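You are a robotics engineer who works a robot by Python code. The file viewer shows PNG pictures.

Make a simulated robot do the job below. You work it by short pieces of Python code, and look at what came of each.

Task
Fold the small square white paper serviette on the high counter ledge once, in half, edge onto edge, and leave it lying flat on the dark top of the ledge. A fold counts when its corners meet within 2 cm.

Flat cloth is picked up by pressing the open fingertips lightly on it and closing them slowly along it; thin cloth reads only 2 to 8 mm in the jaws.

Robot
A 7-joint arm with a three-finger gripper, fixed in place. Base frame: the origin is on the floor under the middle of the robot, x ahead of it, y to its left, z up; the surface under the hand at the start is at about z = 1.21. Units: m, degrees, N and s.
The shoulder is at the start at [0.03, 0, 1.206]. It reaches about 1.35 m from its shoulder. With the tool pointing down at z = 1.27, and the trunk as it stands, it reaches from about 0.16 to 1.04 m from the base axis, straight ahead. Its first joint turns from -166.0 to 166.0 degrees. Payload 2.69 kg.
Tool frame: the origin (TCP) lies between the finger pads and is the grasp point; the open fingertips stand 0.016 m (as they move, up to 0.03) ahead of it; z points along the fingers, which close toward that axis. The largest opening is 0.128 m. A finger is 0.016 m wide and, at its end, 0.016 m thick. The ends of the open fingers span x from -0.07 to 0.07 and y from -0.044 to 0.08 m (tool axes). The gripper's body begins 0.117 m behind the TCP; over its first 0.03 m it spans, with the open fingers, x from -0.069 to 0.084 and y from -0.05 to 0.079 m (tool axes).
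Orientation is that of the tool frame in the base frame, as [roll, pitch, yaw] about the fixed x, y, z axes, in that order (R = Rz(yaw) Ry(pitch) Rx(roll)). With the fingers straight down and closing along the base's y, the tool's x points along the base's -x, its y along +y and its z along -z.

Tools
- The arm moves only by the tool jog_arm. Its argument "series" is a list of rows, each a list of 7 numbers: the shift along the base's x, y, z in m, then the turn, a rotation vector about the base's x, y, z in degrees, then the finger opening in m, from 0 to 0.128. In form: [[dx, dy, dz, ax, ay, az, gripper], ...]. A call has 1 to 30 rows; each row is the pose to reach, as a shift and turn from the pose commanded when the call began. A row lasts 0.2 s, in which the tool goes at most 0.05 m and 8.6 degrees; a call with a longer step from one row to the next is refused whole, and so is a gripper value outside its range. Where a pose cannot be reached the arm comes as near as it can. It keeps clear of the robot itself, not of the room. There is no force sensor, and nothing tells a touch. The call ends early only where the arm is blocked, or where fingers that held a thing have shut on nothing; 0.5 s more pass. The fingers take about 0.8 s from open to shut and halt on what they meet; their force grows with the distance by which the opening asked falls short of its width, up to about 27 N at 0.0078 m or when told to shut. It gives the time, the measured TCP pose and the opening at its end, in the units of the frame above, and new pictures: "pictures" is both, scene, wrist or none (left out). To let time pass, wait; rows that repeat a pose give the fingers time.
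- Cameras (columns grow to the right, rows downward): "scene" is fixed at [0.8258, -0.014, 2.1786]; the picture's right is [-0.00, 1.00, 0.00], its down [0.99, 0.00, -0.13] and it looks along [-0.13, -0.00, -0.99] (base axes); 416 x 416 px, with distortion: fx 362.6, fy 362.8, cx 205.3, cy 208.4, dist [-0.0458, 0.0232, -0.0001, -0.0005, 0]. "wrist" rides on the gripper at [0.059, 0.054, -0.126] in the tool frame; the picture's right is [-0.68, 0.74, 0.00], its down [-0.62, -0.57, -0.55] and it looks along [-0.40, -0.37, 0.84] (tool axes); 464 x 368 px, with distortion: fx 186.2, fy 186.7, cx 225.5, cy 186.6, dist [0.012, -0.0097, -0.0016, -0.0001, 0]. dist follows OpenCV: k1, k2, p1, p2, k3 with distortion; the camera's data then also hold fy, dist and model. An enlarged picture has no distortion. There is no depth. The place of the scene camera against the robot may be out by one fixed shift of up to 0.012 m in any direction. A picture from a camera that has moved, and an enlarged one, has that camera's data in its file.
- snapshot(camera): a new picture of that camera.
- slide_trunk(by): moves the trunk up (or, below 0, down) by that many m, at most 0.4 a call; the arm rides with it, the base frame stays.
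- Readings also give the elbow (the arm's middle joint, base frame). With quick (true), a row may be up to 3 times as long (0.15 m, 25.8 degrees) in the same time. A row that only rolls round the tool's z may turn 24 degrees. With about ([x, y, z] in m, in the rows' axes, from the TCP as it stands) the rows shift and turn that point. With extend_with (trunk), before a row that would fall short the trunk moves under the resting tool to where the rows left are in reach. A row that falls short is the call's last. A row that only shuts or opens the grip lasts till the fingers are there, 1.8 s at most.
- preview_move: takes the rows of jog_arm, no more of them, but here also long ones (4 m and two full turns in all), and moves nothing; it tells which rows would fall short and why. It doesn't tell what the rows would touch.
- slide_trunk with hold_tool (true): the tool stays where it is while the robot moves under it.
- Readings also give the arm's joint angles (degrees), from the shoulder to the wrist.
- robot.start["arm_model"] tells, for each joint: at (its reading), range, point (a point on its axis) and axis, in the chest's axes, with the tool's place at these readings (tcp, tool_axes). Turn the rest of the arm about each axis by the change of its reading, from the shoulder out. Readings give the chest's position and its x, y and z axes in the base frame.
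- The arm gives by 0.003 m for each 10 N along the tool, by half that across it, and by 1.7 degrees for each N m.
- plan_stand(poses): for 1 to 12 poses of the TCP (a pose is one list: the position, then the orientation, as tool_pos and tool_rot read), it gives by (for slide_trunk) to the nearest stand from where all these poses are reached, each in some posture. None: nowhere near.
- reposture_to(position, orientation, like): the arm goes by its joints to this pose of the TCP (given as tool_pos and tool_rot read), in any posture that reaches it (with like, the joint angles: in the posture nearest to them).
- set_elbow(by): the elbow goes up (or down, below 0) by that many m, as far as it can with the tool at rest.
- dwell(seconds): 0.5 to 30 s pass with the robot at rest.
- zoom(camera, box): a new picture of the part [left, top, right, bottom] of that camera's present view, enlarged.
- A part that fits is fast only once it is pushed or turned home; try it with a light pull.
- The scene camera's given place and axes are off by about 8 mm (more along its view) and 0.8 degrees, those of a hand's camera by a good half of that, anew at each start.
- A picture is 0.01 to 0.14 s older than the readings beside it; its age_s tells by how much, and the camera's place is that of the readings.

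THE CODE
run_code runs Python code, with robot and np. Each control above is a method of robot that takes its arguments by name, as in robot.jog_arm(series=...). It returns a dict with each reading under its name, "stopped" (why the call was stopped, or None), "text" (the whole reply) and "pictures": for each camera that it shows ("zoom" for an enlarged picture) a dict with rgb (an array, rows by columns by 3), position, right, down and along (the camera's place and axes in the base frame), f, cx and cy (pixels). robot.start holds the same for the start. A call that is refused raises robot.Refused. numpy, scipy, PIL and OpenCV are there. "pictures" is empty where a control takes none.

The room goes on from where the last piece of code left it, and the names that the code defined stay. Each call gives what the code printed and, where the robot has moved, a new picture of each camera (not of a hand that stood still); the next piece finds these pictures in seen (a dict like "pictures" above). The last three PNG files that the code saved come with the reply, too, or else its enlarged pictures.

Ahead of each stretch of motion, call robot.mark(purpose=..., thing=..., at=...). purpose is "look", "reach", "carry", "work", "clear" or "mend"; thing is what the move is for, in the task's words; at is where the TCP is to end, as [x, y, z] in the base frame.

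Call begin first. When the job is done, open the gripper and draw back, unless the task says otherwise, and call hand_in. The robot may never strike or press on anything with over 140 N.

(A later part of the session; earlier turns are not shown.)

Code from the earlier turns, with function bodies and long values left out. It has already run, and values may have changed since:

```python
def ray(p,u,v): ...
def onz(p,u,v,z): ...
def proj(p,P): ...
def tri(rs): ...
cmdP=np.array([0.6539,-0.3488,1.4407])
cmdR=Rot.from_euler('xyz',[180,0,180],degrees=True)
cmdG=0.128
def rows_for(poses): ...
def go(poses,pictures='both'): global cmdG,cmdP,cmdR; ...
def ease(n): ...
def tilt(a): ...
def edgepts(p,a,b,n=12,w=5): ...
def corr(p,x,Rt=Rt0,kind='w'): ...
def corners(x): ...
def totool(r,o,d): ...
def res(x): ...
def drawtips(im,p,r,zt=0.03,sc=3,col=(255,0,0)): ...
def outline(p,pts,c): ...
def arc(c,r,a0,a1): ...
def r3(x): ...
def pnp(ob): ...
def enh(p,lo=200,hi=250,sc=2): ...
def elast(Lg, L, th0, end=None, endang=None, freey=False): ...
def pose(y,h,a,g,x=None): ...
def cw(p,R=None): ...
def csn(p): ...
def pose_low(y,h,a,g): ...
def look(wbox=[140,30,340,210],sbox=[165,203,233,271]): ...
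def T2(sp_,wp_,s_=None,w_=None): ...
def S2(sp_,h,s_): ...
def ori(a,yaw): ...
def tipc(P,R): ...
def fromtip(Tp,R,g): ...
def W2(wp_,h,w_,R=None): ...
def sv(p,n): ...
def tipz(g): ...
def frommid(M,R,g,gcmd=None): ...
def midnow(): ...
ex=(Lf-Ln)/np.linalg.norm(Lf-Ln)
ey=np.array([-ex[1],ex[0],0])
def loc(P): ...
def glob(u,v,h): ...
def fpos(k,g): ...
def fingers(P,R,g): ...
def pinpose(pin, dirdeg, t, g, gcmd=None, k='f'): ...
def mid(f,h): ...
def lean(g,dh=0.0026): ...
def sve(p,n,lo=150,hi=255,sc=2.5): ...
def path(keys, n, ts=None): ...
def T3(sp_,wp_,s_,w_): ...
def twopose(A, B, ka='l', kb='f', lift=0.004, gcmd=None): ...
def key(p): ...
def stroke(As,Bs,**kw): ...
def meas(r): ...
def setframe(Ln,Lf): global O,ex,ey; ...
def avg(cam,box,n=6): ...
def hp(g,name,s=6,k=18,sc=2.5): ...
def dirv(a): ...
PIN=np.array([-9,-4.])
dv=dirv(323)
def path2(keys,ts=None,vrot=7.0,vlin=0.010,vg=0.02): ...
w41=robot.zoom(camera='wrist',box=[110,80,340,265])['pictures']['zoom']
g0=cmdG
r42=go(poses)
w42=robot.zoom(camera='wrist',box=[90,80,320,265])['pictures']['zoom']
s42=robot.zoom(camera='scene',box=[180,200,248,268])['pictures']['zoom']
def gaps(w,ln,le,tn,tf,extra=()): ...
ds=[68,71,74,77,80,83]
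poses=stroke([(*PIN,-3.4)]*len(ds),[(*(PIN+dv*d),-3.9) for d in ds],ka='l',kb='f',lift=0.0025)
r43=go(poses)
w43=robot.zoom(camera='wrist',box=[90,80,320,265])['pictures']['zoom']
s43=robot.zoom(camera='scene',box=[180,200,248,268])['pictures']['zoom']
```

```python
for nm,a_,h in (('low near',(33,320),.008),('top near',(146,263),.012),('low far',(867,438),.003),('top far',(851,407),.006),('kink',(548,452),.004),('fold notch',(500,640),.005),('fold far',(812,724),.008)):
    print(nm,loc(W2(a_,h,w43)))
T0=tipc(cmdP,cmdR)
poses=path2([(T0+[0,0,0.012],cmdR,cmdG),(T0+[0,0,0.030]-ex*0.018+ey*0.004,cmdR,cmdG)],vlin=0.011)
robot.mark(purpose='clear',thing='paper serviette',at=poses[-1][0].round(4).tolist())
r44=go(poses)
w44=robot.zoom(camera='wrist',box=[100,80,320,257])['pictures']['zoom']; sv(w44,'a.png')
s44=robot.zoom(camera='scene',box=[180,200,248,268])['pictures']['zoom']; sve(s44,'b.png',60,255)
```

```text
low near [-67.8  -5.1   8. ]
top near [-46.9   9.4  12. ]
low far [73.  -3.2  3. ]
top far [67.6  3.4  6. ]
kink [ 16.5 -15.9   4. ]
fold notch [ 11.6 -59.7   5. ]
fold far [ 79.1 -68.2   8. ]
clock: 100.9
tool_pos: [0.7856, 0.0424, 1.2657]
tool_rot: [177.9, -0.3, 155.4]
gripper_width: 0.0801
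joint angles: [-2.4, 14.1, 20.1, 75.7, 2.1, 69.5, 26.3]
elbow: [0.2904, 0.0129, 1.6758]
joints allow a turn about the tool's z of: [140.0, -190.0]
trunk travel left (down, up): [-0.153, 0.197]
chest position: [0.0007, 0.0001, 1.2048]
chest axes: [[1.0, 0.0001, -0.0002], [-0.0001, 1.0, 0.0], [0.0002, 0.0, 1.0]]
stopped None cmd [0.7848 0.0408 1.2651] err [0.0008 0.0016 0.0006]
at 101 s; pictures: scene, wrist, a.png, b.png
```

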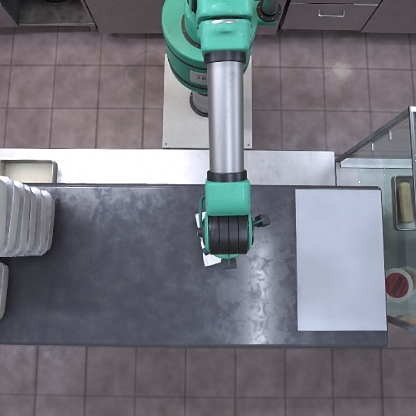

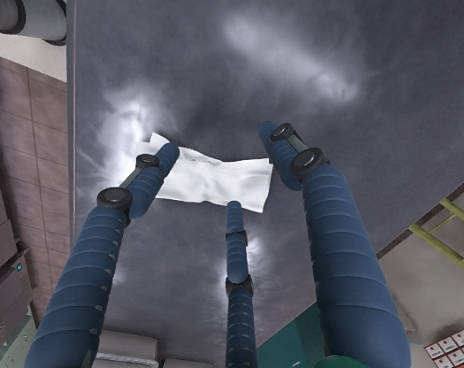

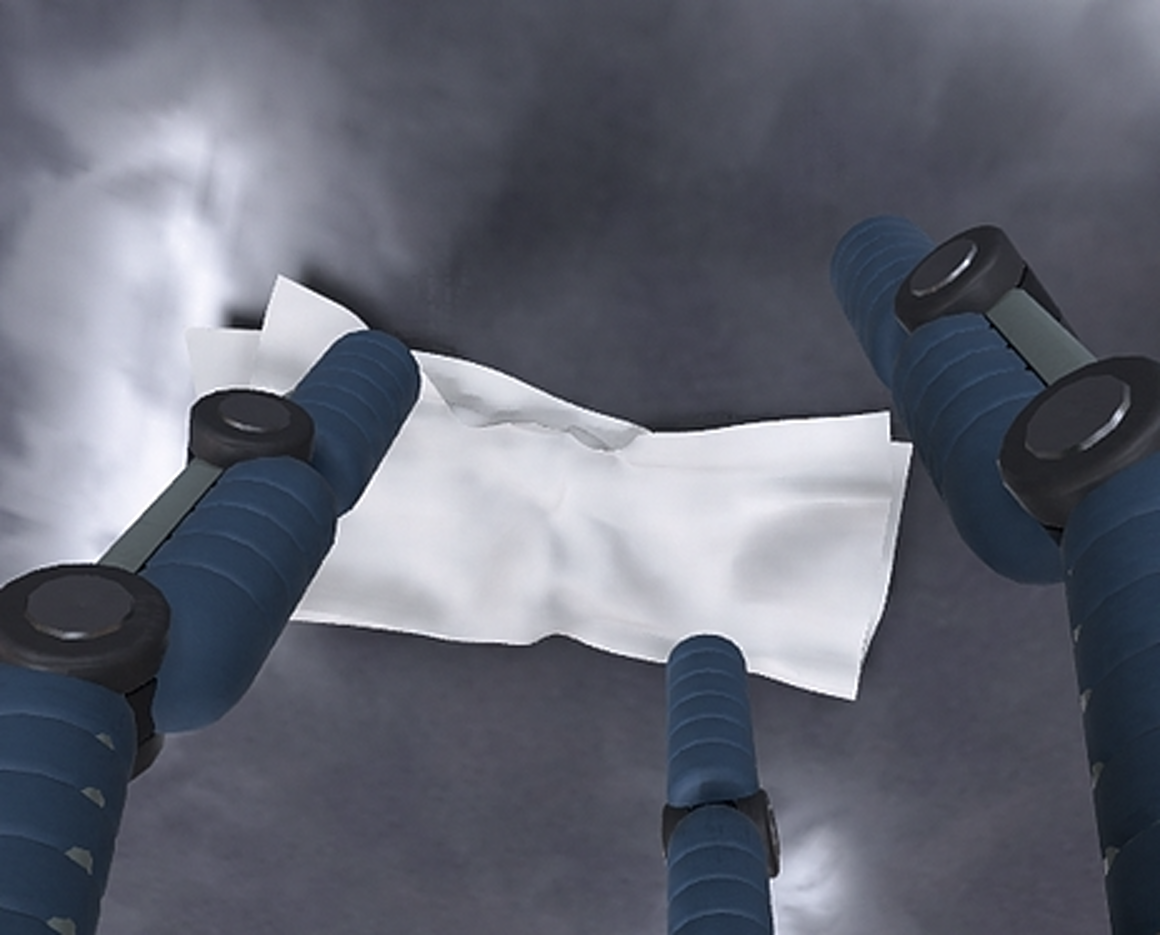

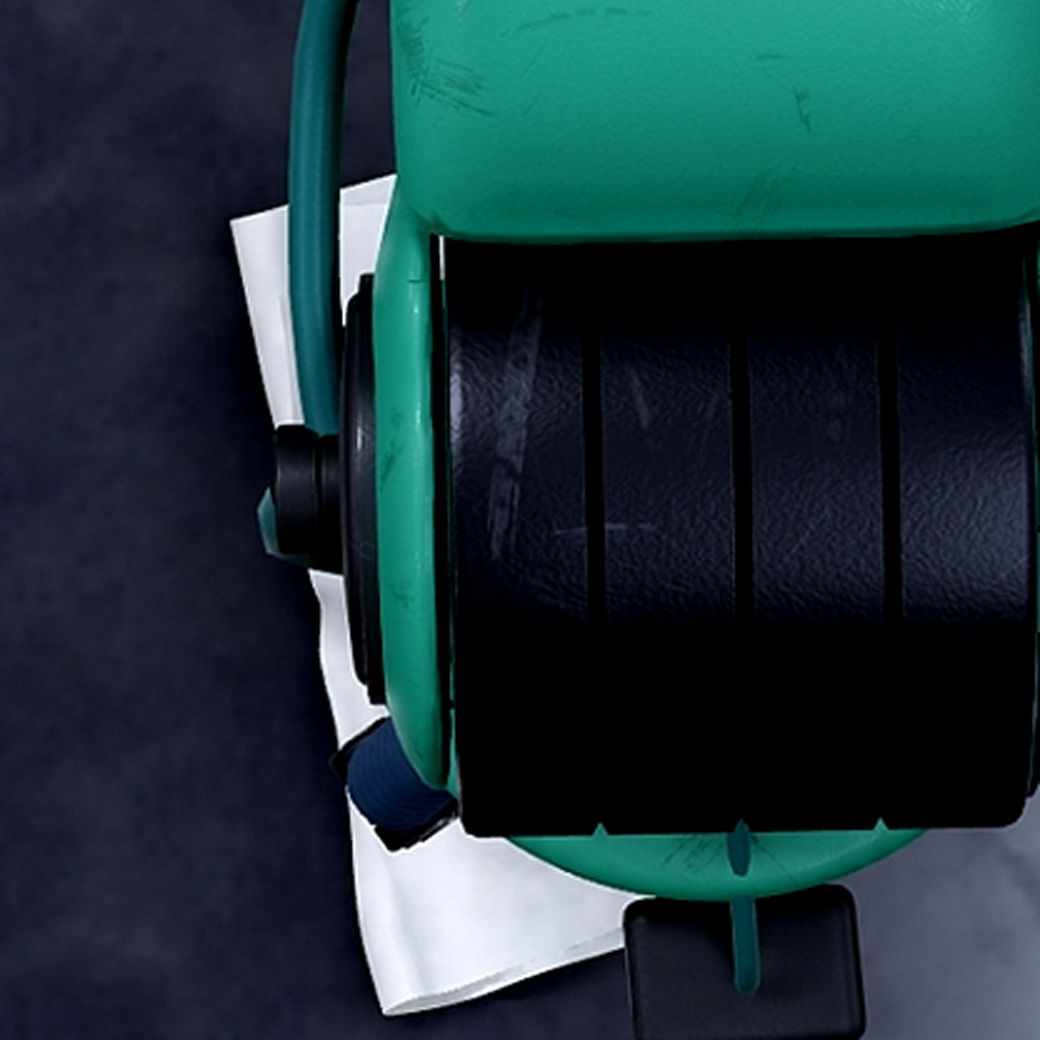

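```python
def px(q): return (q[0]+.5)/2.5-.5,(q[1]+.5)/2.5-.5
for nm,a_,b_ in (('low near',(33,320),(187,328)),('top near',(146,263),(279,274)),('low far',(867,438),(913,442)),('top far',(851,407),(889,410)),('kink',(548,452),(610,451)),('fold notch',(500,640),(555,634)),('fold far',(812,724),(856,700))):
    P,e=tri([ray(cw(w43),*px(a_)),ray(cw(w44),*px(b_))]); print(nm,loc(P),round(2000*e[0],1),loc(W2(b_,0,w44)),loc(W2(b_,.008,w44)))
print(T3((385,1015),(856,700),s44,w44), loc(S2((230,221),.008,s44)),loc(S2((319,605),.005,s44)))
for q in ((262,330),(420,350),(470,360),(560,400),(650,431),(890,440)): print(loc(W2(q,0,w44)))
p,g=avg('wrist',[165,125,285,221],3); hp(g,'a.png',10,12)
sve(p,'b.png',60,250)
a=robot.zoom(camera='wrist',box=[125,115,205,179])['pictures']['zoom']; sv(a,'c.png')
```

```text
low near [-58.7   1.3  22.6] 0.8 [-67.8  -8.4   0. ] [-64.6  -5.2   8. ]
top near [-46.9   9.3  12.1] 0.3 [-50.7   5.    0. ] [-48.1   7.7   8. ]
low far [72.7 -3.2  5.9] 2.6 [75.6 -6.9  0. ] [72.7 -3.7  8. ]
top far [ 75.8  -8.6 -22.1] 1.3 [68.6 -1.   0. ] [65.9  2.   8. ]
kink [ 15.6 -27.  -16.4] 1.0 [ 15.  -19.8   0. ] [ 14.6 -15.9   8. ]
fold notch [  9.7 -82.8 -22.1] 1.9 [  9.8 -67.6   0. ] [  9.6 -61.7   8. ]
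fold far [ 77.9 -64.5  12.7] 0.9 [ 83.7 -74.6   0. ] [ 80.3 -68.5   8. ]
(array([ 79.4, -67.9,   8.9]), np.float64(0.001)) [-62.7 -66.7   8. ] [  6.9 -65.    5. ]
[-54.   -6.4   0. ]
[-24.3  -5.    0. ]
[-14.7  -5.4   0. ]
[  3.5 -10.5   0. ]
[ 22.3 -13.9   0. ]
[70.9 -7.3  0. ]
at 101 s; pictures: a.png, b.png, c.png
```

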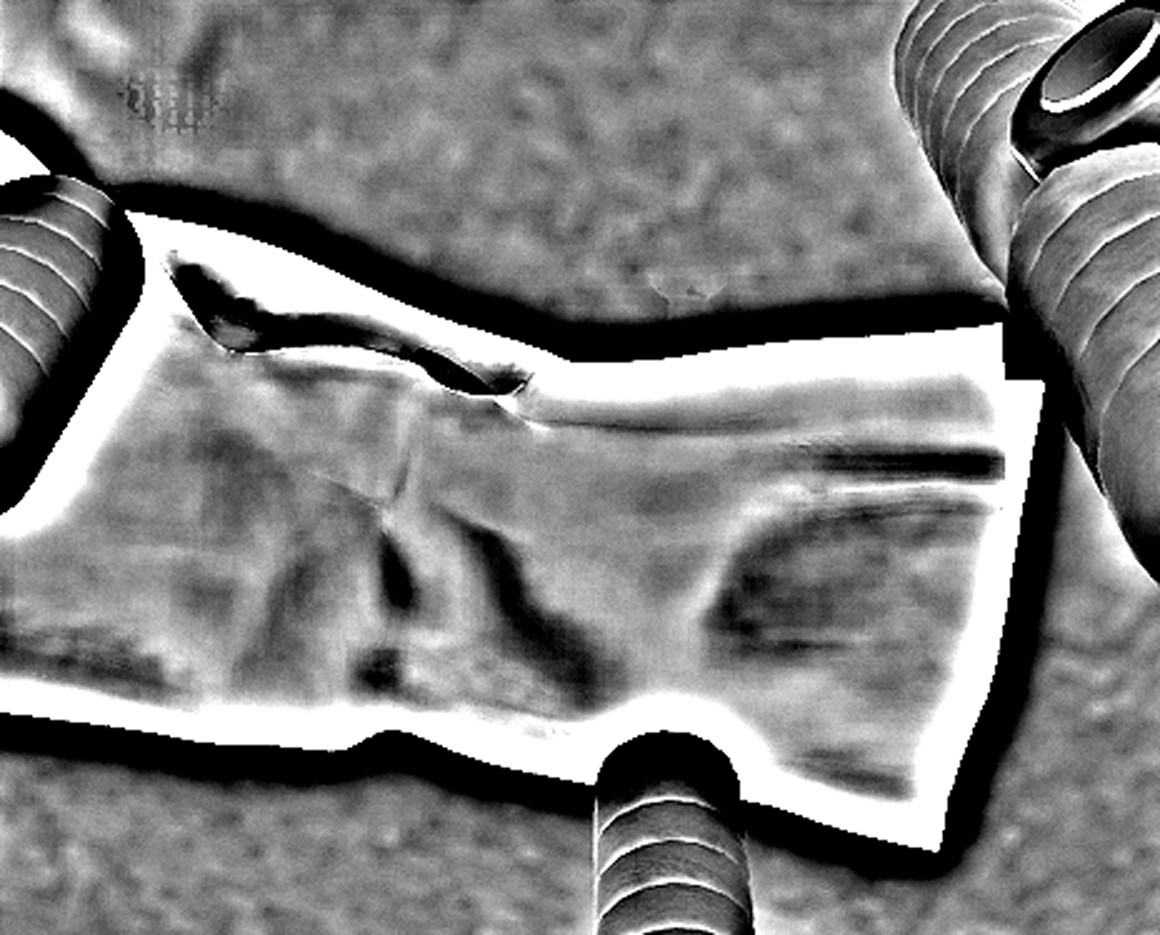

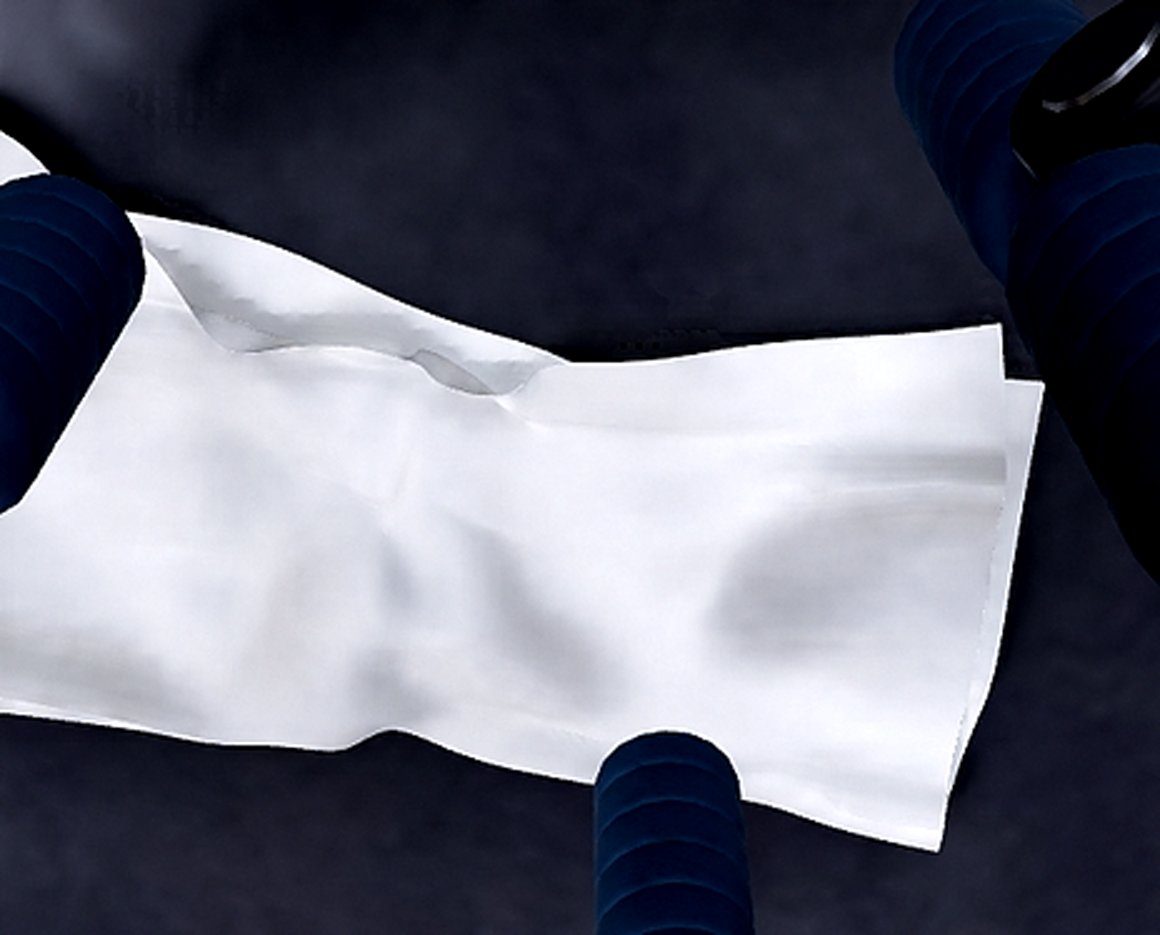

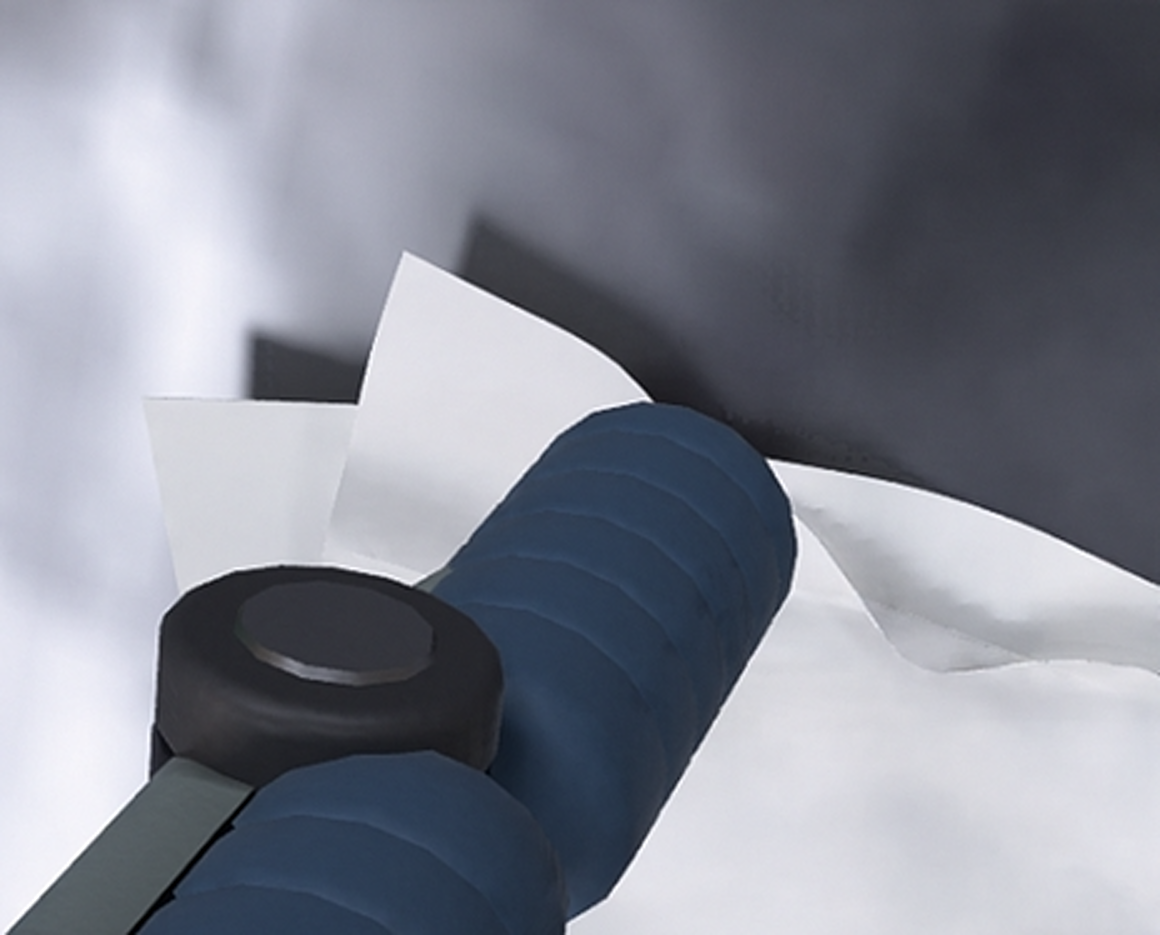

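```python
az=np.radians(77); dn=np.array([-np.sin(az),np.cos(az),0])
def byshadow(w,c,sh):
    S=W2(sh,0,w); o,d=ray(cw(w),*px(c)); P=o+d*((S-o)@dn)/(d@dn); return loc(P),round(float(np.linalg.norm((S-P)[:2])/(P[2]-1.2105)),2)
print(byshadow(a,(143,397),(250,333)),byshadow(a,(405,251),(482,214)))
a2=robot.zoom(camera='wrist',box=[215,130,295,194])['pictures']['zoom']; sve(a2,'a.png',0,160)
```

```text
(array([-59.4,   0.5,  21.9]), 0.16) (array([-43.5,  12.6,  22.9]), 0.21)
at 101 s; pictures: a.png
```

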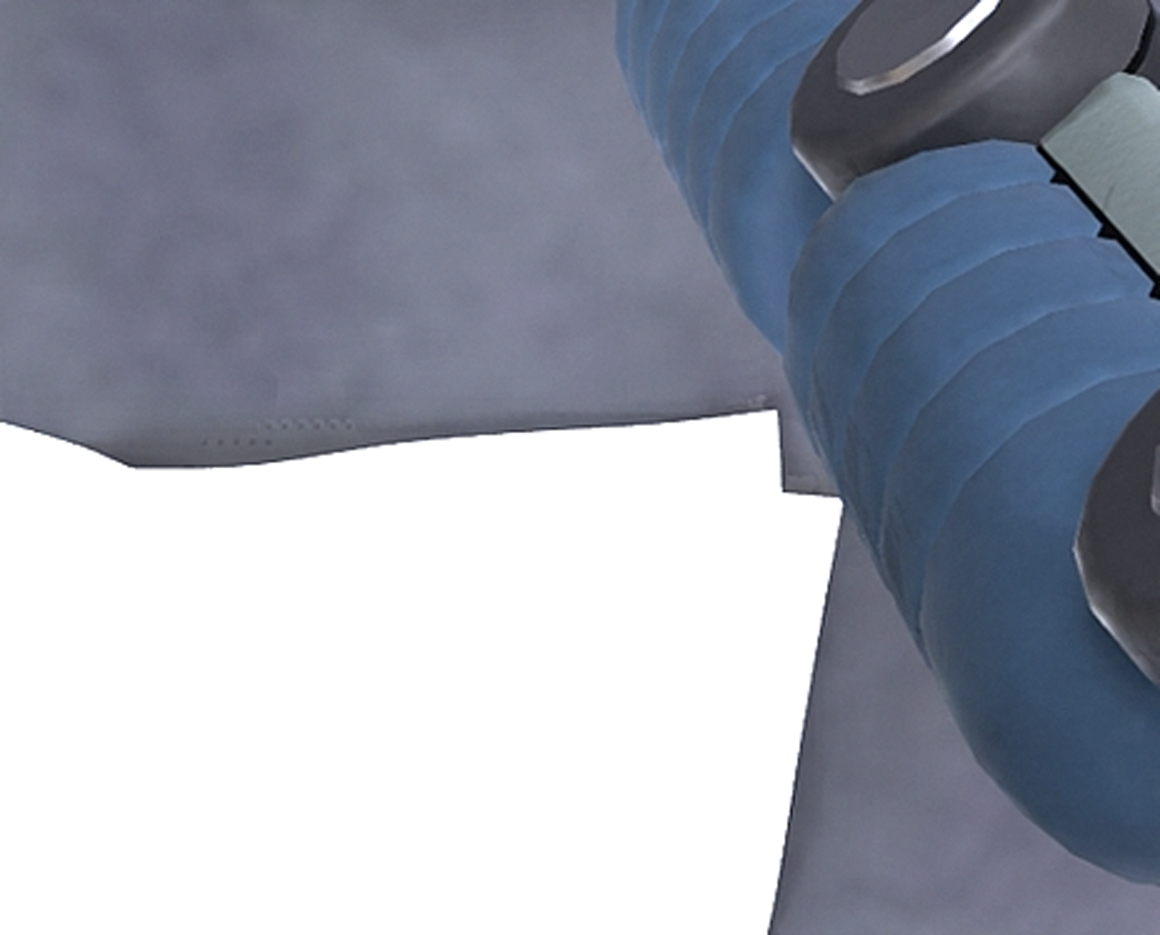

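```python
p1=twopose(glob(-42,-17,29),glob(51,-19,24),'l','s',0.003)
p2=twopose(glob(-43,-17,3),glob(51,-19,3),'l','s',0.003)
poses=path2([key(p1),key(p2)],vlin=0.009)
poses=[(P,R,g if g<p2[2]-0.0035 else p2[2]) for (P,R,g) in poses]; print(len(poses))
robot.mark(purpose='mend',thing='paper serviette',at=(p2[0]-[0,0,0.004]).round(4).tolist())
r45=go(poses)
print({k:loc(v) for k,v in fingers(*meas(r45)).items()})
w45=robot.zoom(camera='wrist',box=[110,70,330,247])['pictures']['zoom']; sv(w45,'a.png')
s45=robot.zoom(camera='scene',box=[180,203,248,271])['pictures']['zoom']; sve(s45,'b.png',60,255)
```

```text
9
clock: 103.2
tool_pos: [0.7777, -0.0003, 1.241]
tool_rot: [-178.9, 1.6, 131.0]
gripper_width: 0.0924
joint angles: [-0.7, 13.2, 21.5, 77.9, -2.1, 67.1, 50.5]
elbow: [0.2867, 0.0018, 1.6747]
joints allow a turn about the tool's z of: [120.0, -220.0]
trunk travel left (down, up): [-0.153, 0.197]
chest position: [0.0008, 0.0001, 1.2048]
chest axes: [[1.0, 0.0001, -0.0003], [-0.0001, 1.0, 0.0], [0.0003, 0.0, 1.0]]
stopped None cmd [0.7766 0.0006 1.2399] err [ 0.0011 -0.0009  0.0011]
{'s': array([ 51.8, -20.2,   4. ]), 'l': array([-42. , -17.9,   4.3]), 'f': array([   2.9, -100.3,    6.9])}
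at 103 s; pictures: scene, wrist, a.png, b.png
```

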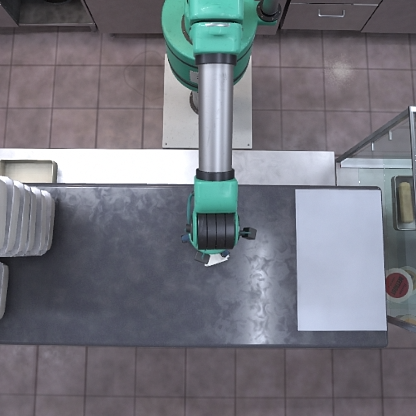

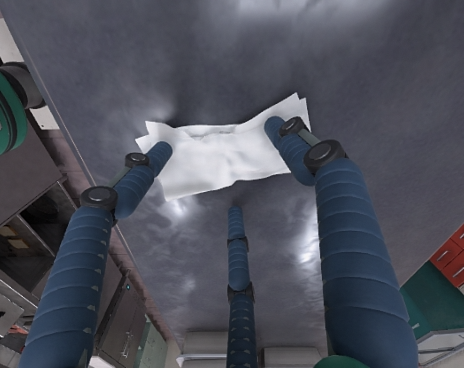

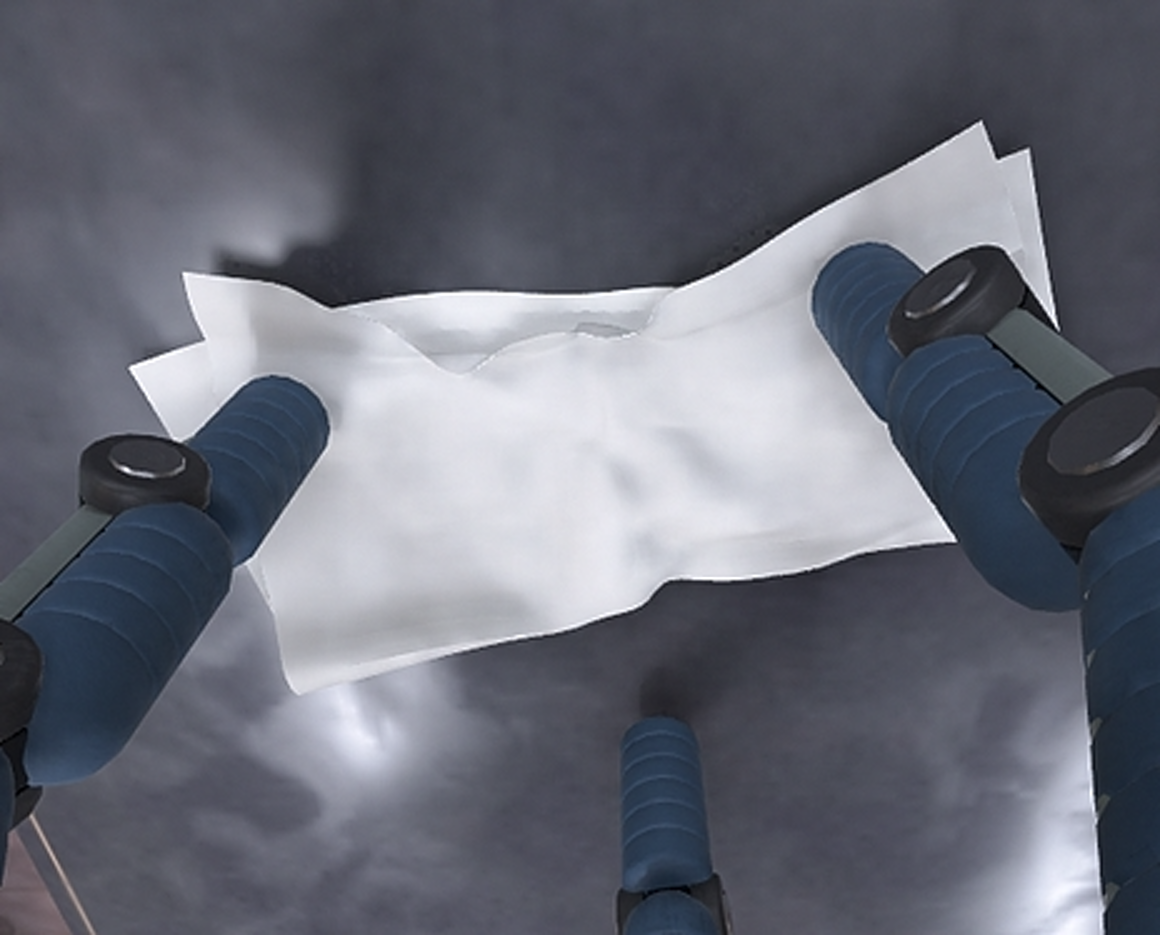

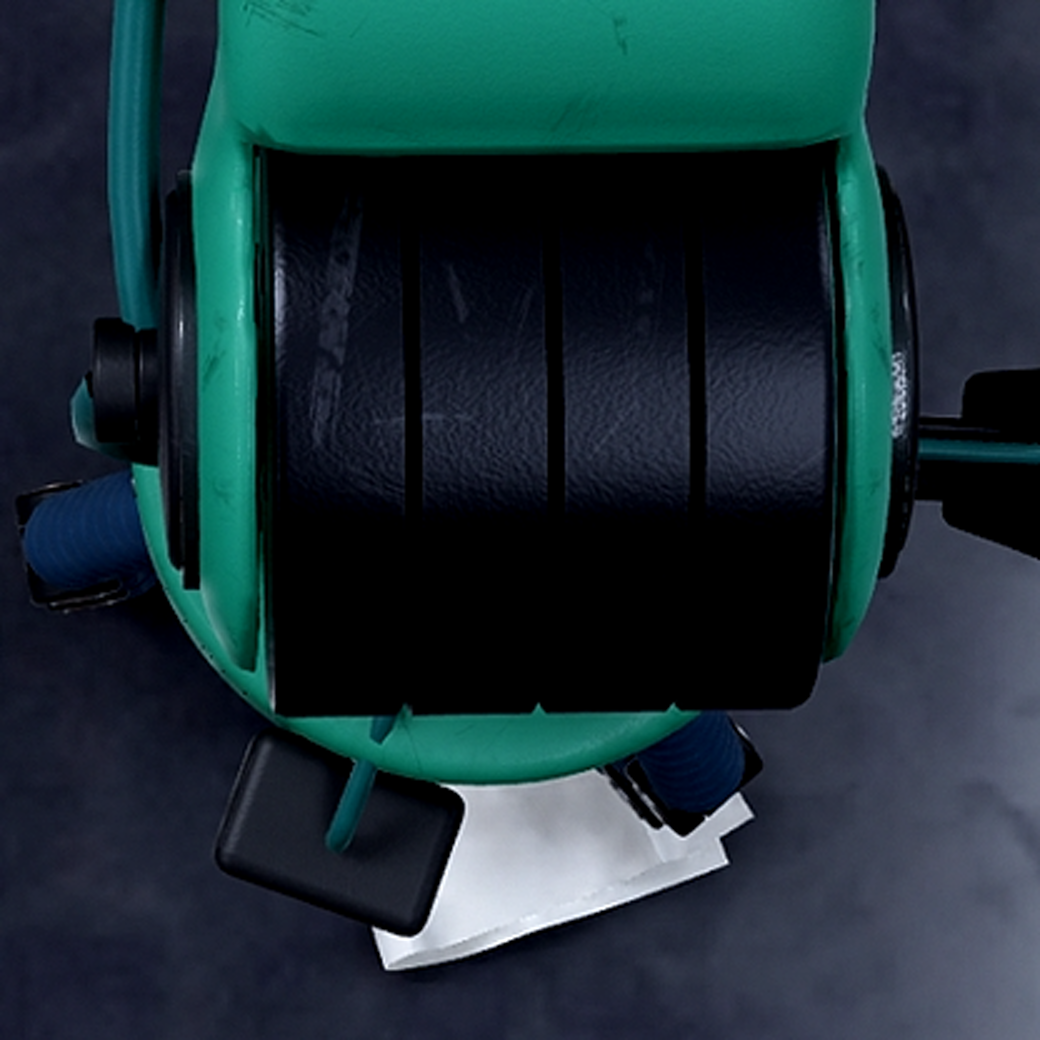

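```python
print(T3((753,814),(981,120),s45,w45),T3((730,863),(1029,148),s45,w45))
g0=cmdG
poses=[twopose(glob(-43,-17,3-7.4*t),glob(51,-19,3-7.4*t),'l','s',0.003,gcmd=g0) for t in (0.5,1)]
tt=np.linspace(0,1,6)
poses+=stroke([(-43-10*t,-17,-4.4) for t in tt],[(51+5*t,-19,-4.4) for t in tt],ka='l',kb='s',lift=0.003)
r46=go(poses)
print({k:loc(v) for k,v in fingers(*meas(r46)).items()})
w46=robot.zoom(camera='wrist',box=[110,70,330,247])['pictures']['zoom']; sv(w46,'a.png')
s46=robot.zoom(camera='scene',box=[180,203,248,271])['pictures']['zoom']; sve(s46,'b.png',60,255)
```

```text
(array([66.2,  0.5,  9.4]), np.float64(0.0008)) (array([73.6, -5.2,  6.5]), np.float64(0.0004))
clock: 105.7
tool_pos: [0.7753, -0.0039, 1.2331]
tool_rot: [-179.3, 1.4, 131.4]
gripper_width: 0.1105
joint angles: [-0.2, 13.3, 21.9, 78.2, -1.5, 66.4, 49.5]
elbow: [0.2895, -0.001, 1.6767]
joints allow a turn about the tool's z of: [120.0, -220.0]
trunk travel left (down, up): [-0.153, 0.197]
chest position: [0.0003, 0.0002, 1.2048]
chest axes: [[1.0, 0.0001, 0.0002], [-0.0001, 1.0, -0.0001], [-0.0002, 0.0001, 1.0]]
stopped None cmd [ 0.7751 -0.0044  1.2287] err [0.0002 0.0005 0.0044]
{'s': array([ 56.6, -18.2,   0.3]), 'l': array([-53. , -16.3,   0.2]), 'f': array([   0.1, -112.1,    2.8])}
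at 106 s; pictures: scene, wrist, a.png, b.png
```

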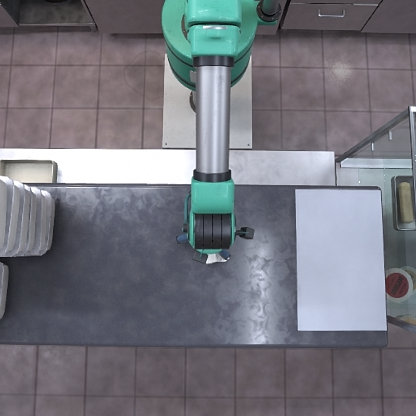

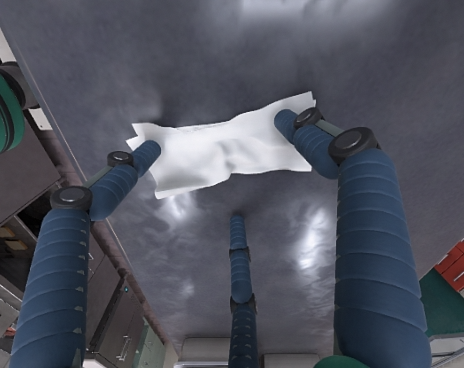

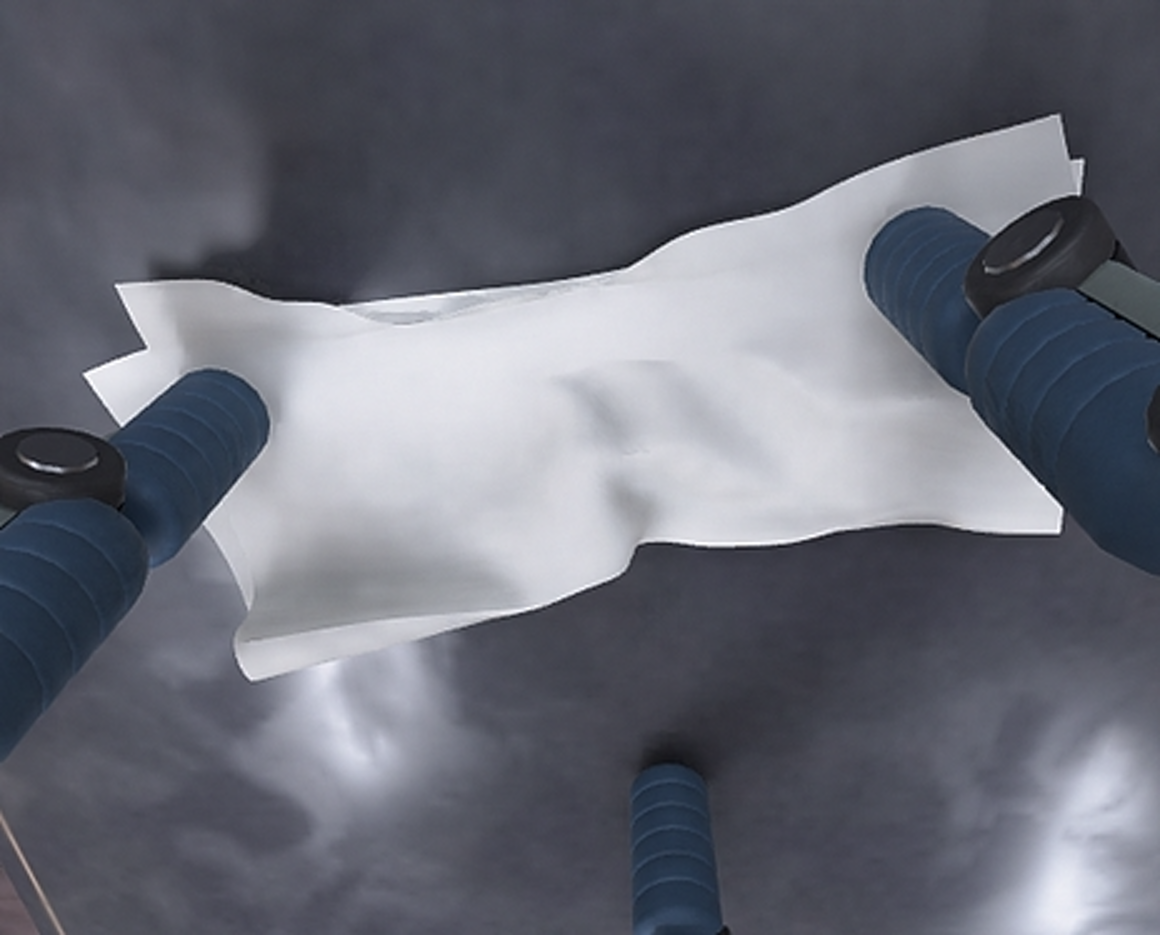

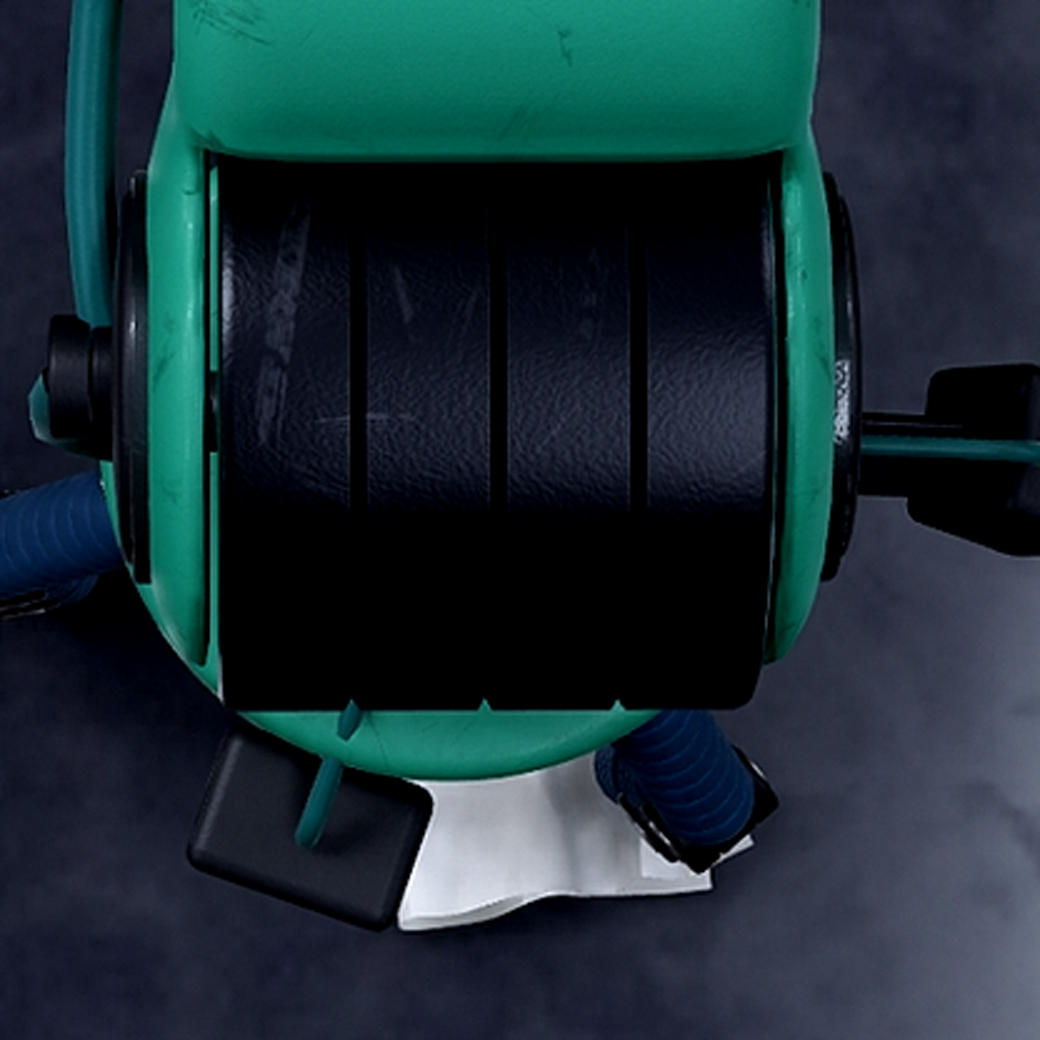

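```python
print('top far',T3((754,848),(1060,114),s46,w46),'low far',T3((711,890),(1084,159),s46,w46),'fold far',T3((398,928),(1060,534),s46,w46))
print('top near',byshadow(w46,(115,284),(152,263)),'before',byshadow(w45,(183,271),(220,251)))
for nm,a_,h in (('top near',(115,284),.008),('low near',(83,374),.008),('edge mid',(400,324),.004),('low mid',(400,298),0),('edge',(627,268),.003),('fold notch',(640,543),.005),('fold near',(252,681),.012),('fold',(540,607),.006),('fold',(780,545),.005),('fold',(920,523),.005)):
    print(nm,loc(W2(a_,h,w46)))
```

```text
top far (array([71.5, -1.2,  9.8]), np.float64(0.0007)) low far (array([77.4, -9.5,  2.2]), np.float64(0.0002)) fold far (array([ 72.8, -64.3,   8.6]), np.float64(0.0006))
top near (array([-51.7,   7.4,  12.7]), 0.06) before (array([-43. ,   9.5,  15.9]), 0.1)
top near [-54.3   6.6   8. ]
low near [-65.4  -4.    8. ]
edge mid [-19.2  -8.9   4. ]
low mid [-18.9  -6.3   0. ]
edge [14.6 -9.1  3. ]
fold notch [  6.9 -52.4   5. ]
fold near [-63.8 -59.8  12. ]
fold [-12.5 -60.3   6. ]
fold [ 29.3 -58.2   5. ]
fold [ 52.1 -59.3   5. ]
at 106 s; pictures: none, as the robot has not moved
```

```python
T0=tipc(cmdP,cmdR)
poses=path2([(T0+[0,0,0.014],cmdR,cmdG),(T0+[0,0,0.032]+ey*0.006,cmdR,cmdG)],vlin=0.012)
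robot.mark(purpose='clear',thing='paper serviette',at=poses[-1][0].round(4).tolist())
r47=go(poses)
w47=robot.zoom(camera='wrist',box=[125,60,325,221])['pictures']['zoom']; sv(w47,'a.png')
s47=robot.zoom(camera='scene',box=[180,203,248,271])['pictures']['zoom']; sve(s47,'b.png',60,255)
```

```text
clock: 107.0
tool_pos: [0.7725, 0.0006, 1.2621]
tool_rot: [-179.1, 1.7, 131.4]
gripper_width: 0.1101
joint angles: [-0.9, 12.7, 20.7, 77.4, -2.1, 68.9, 50.3]
elbow: [0.2794, 0.0048, 1.6793]
joints allow a turn about the tool's z of: [120.0, -220.0]
trunk travel left (down, up): [-0.153, 0.197]
chest position: [0.0007, 0.0001, 1.2048]
chest axes: [[1.0, 0.0001, -0.0002], [-0.0001, 1.0, 0.0], [0.0002, 0.0, 1.0]]
stopped None cmd [0.7738 0.0014 1.2607] err [-0.0013 -0.0008  0.0014]
at 107 s; pictures: scene, wrist, a.png, b.png
```

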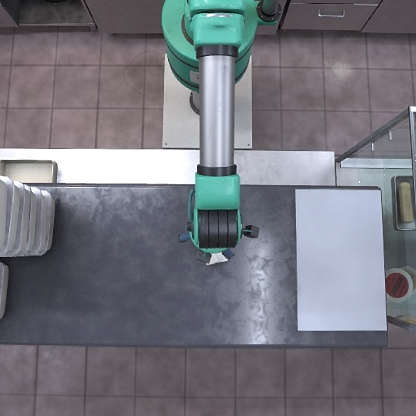

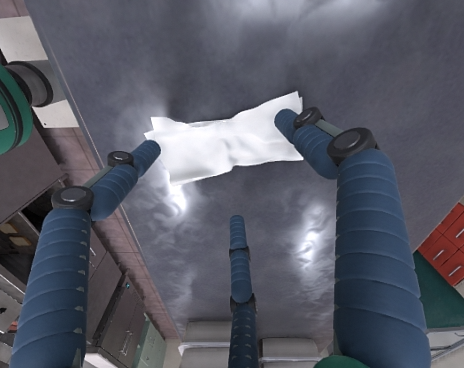

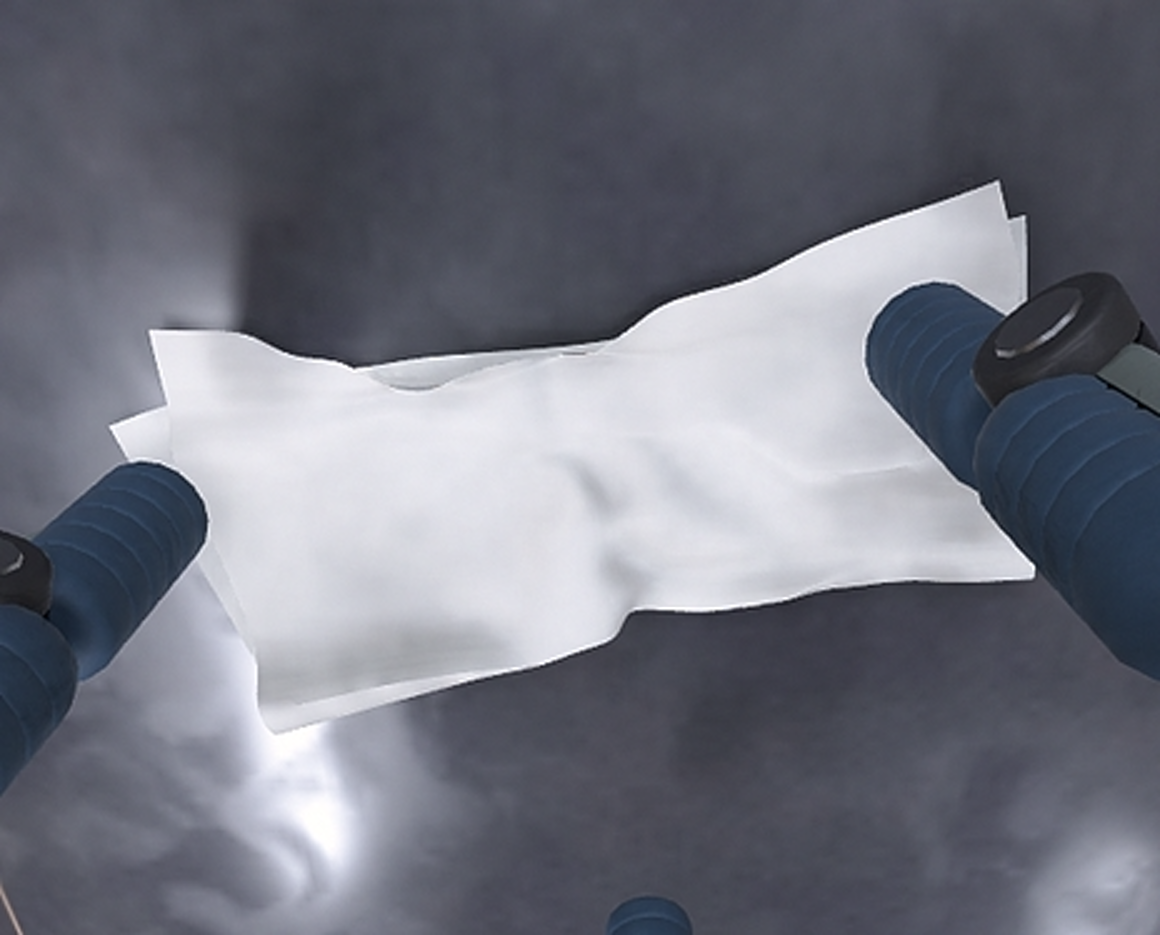

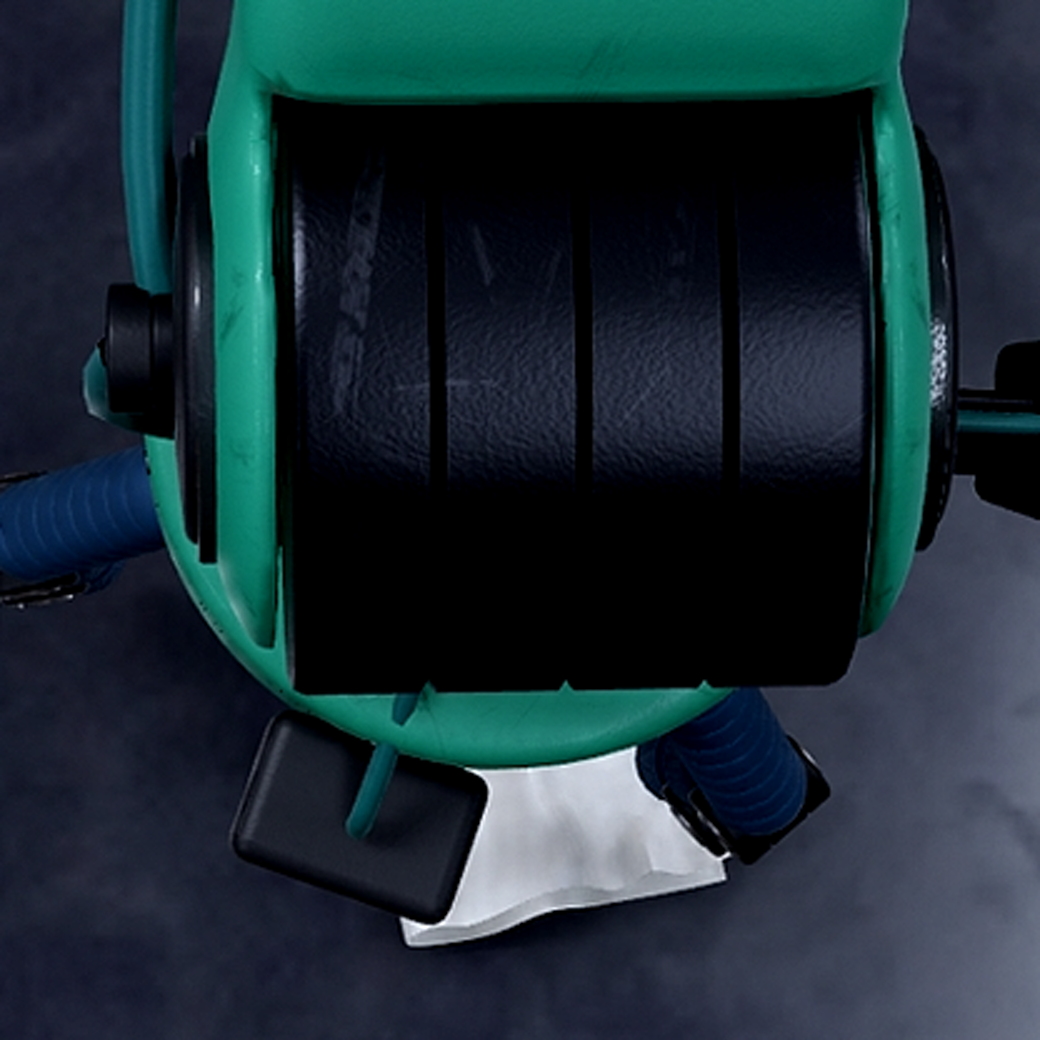

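```python
print('low far',T3((724,881),(1026,215),s47,w47),'fold far',T3((409,946),(1034,577),s47,w47))
for h in (0.002,0.008):
  print(h)
  for nm,a_ in (('top near',(148,330)),('low near',(109,427)),('top far',(999,180)),('low far',(1026,215)),('edge mid',(415,391)),('low mid',(415,360)),('edge',(610,341)),('fold notch',(632,611)),('fold near',(276,734)),('fold',(420,698)),('fold',(540,665)),('fold',(730,610)),('fold',(900,581)),('fold far',(1034,577))):
    print(' ',nm,loc(W2(a_,h,w47)))
a=robot.zoom(camera='wrist',box=[135,100,215,164])['pictures']['zoom']; sv(a,'a.png')
p,g=avg('wrist',[140,80,310,217],3); sve(p,'b.png',170,255)
```

```text
low far (array([77. , -6.3,  1.3]), np.float64(0.0015)) fold far (array([ 76.3, -63.2,   7.7]), np.float64(0.0007))
0.002
  top near [-55.    9.5   2. ]
  low near [-68.2  -3.1   2. ]
  top far [73.6  0.1  2. ]
  low far [77.3 -5.5  2. ]
  edge mid [-17.8  -9.2   2. ]
  low mid [-16.2  -4.5   2. ]
  edge [14.2 -8.9  2. ]
  fold notch [  7.6 -56.4   2. ]
  fold near [-65.9 -66.8   2. ]
  fold [-35.8 -65.4   2. ]
  fold [-11.6 -63.6   2. ]
  fold [ 24.9 -60.4   2. ]
  fold [ 55.2 -61.6   2. ]
  fold far [ 78.4 -66.4   2. ]
0.008
  top near [-52.3  10.6   8. ]
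  low near [-65.1  -1.6   8. ]
  top far [71.7  1.4  8. ]
  low far [75.3 -4.1  8. ]
  edge mid [-16.5  -7.5   8. ]
  low mid [-15.   -3.1   8. ]
  edge [14.4 -7.2  8. ]
  fold notch [  8.  -53.1   8. ]
  fold near [-62.9 -63.2   8. ]
  fold [-33.8 -61.8   8. ]
  fold [-10.5 -60.    8. ]
  fold [ 24.8 -57.    8. ]
  fold [ 54.1 -58.2   8. ]
  fold far [ 76.4 -62.8   8. ]
at 107 s; pictures: a.png, b.png
```

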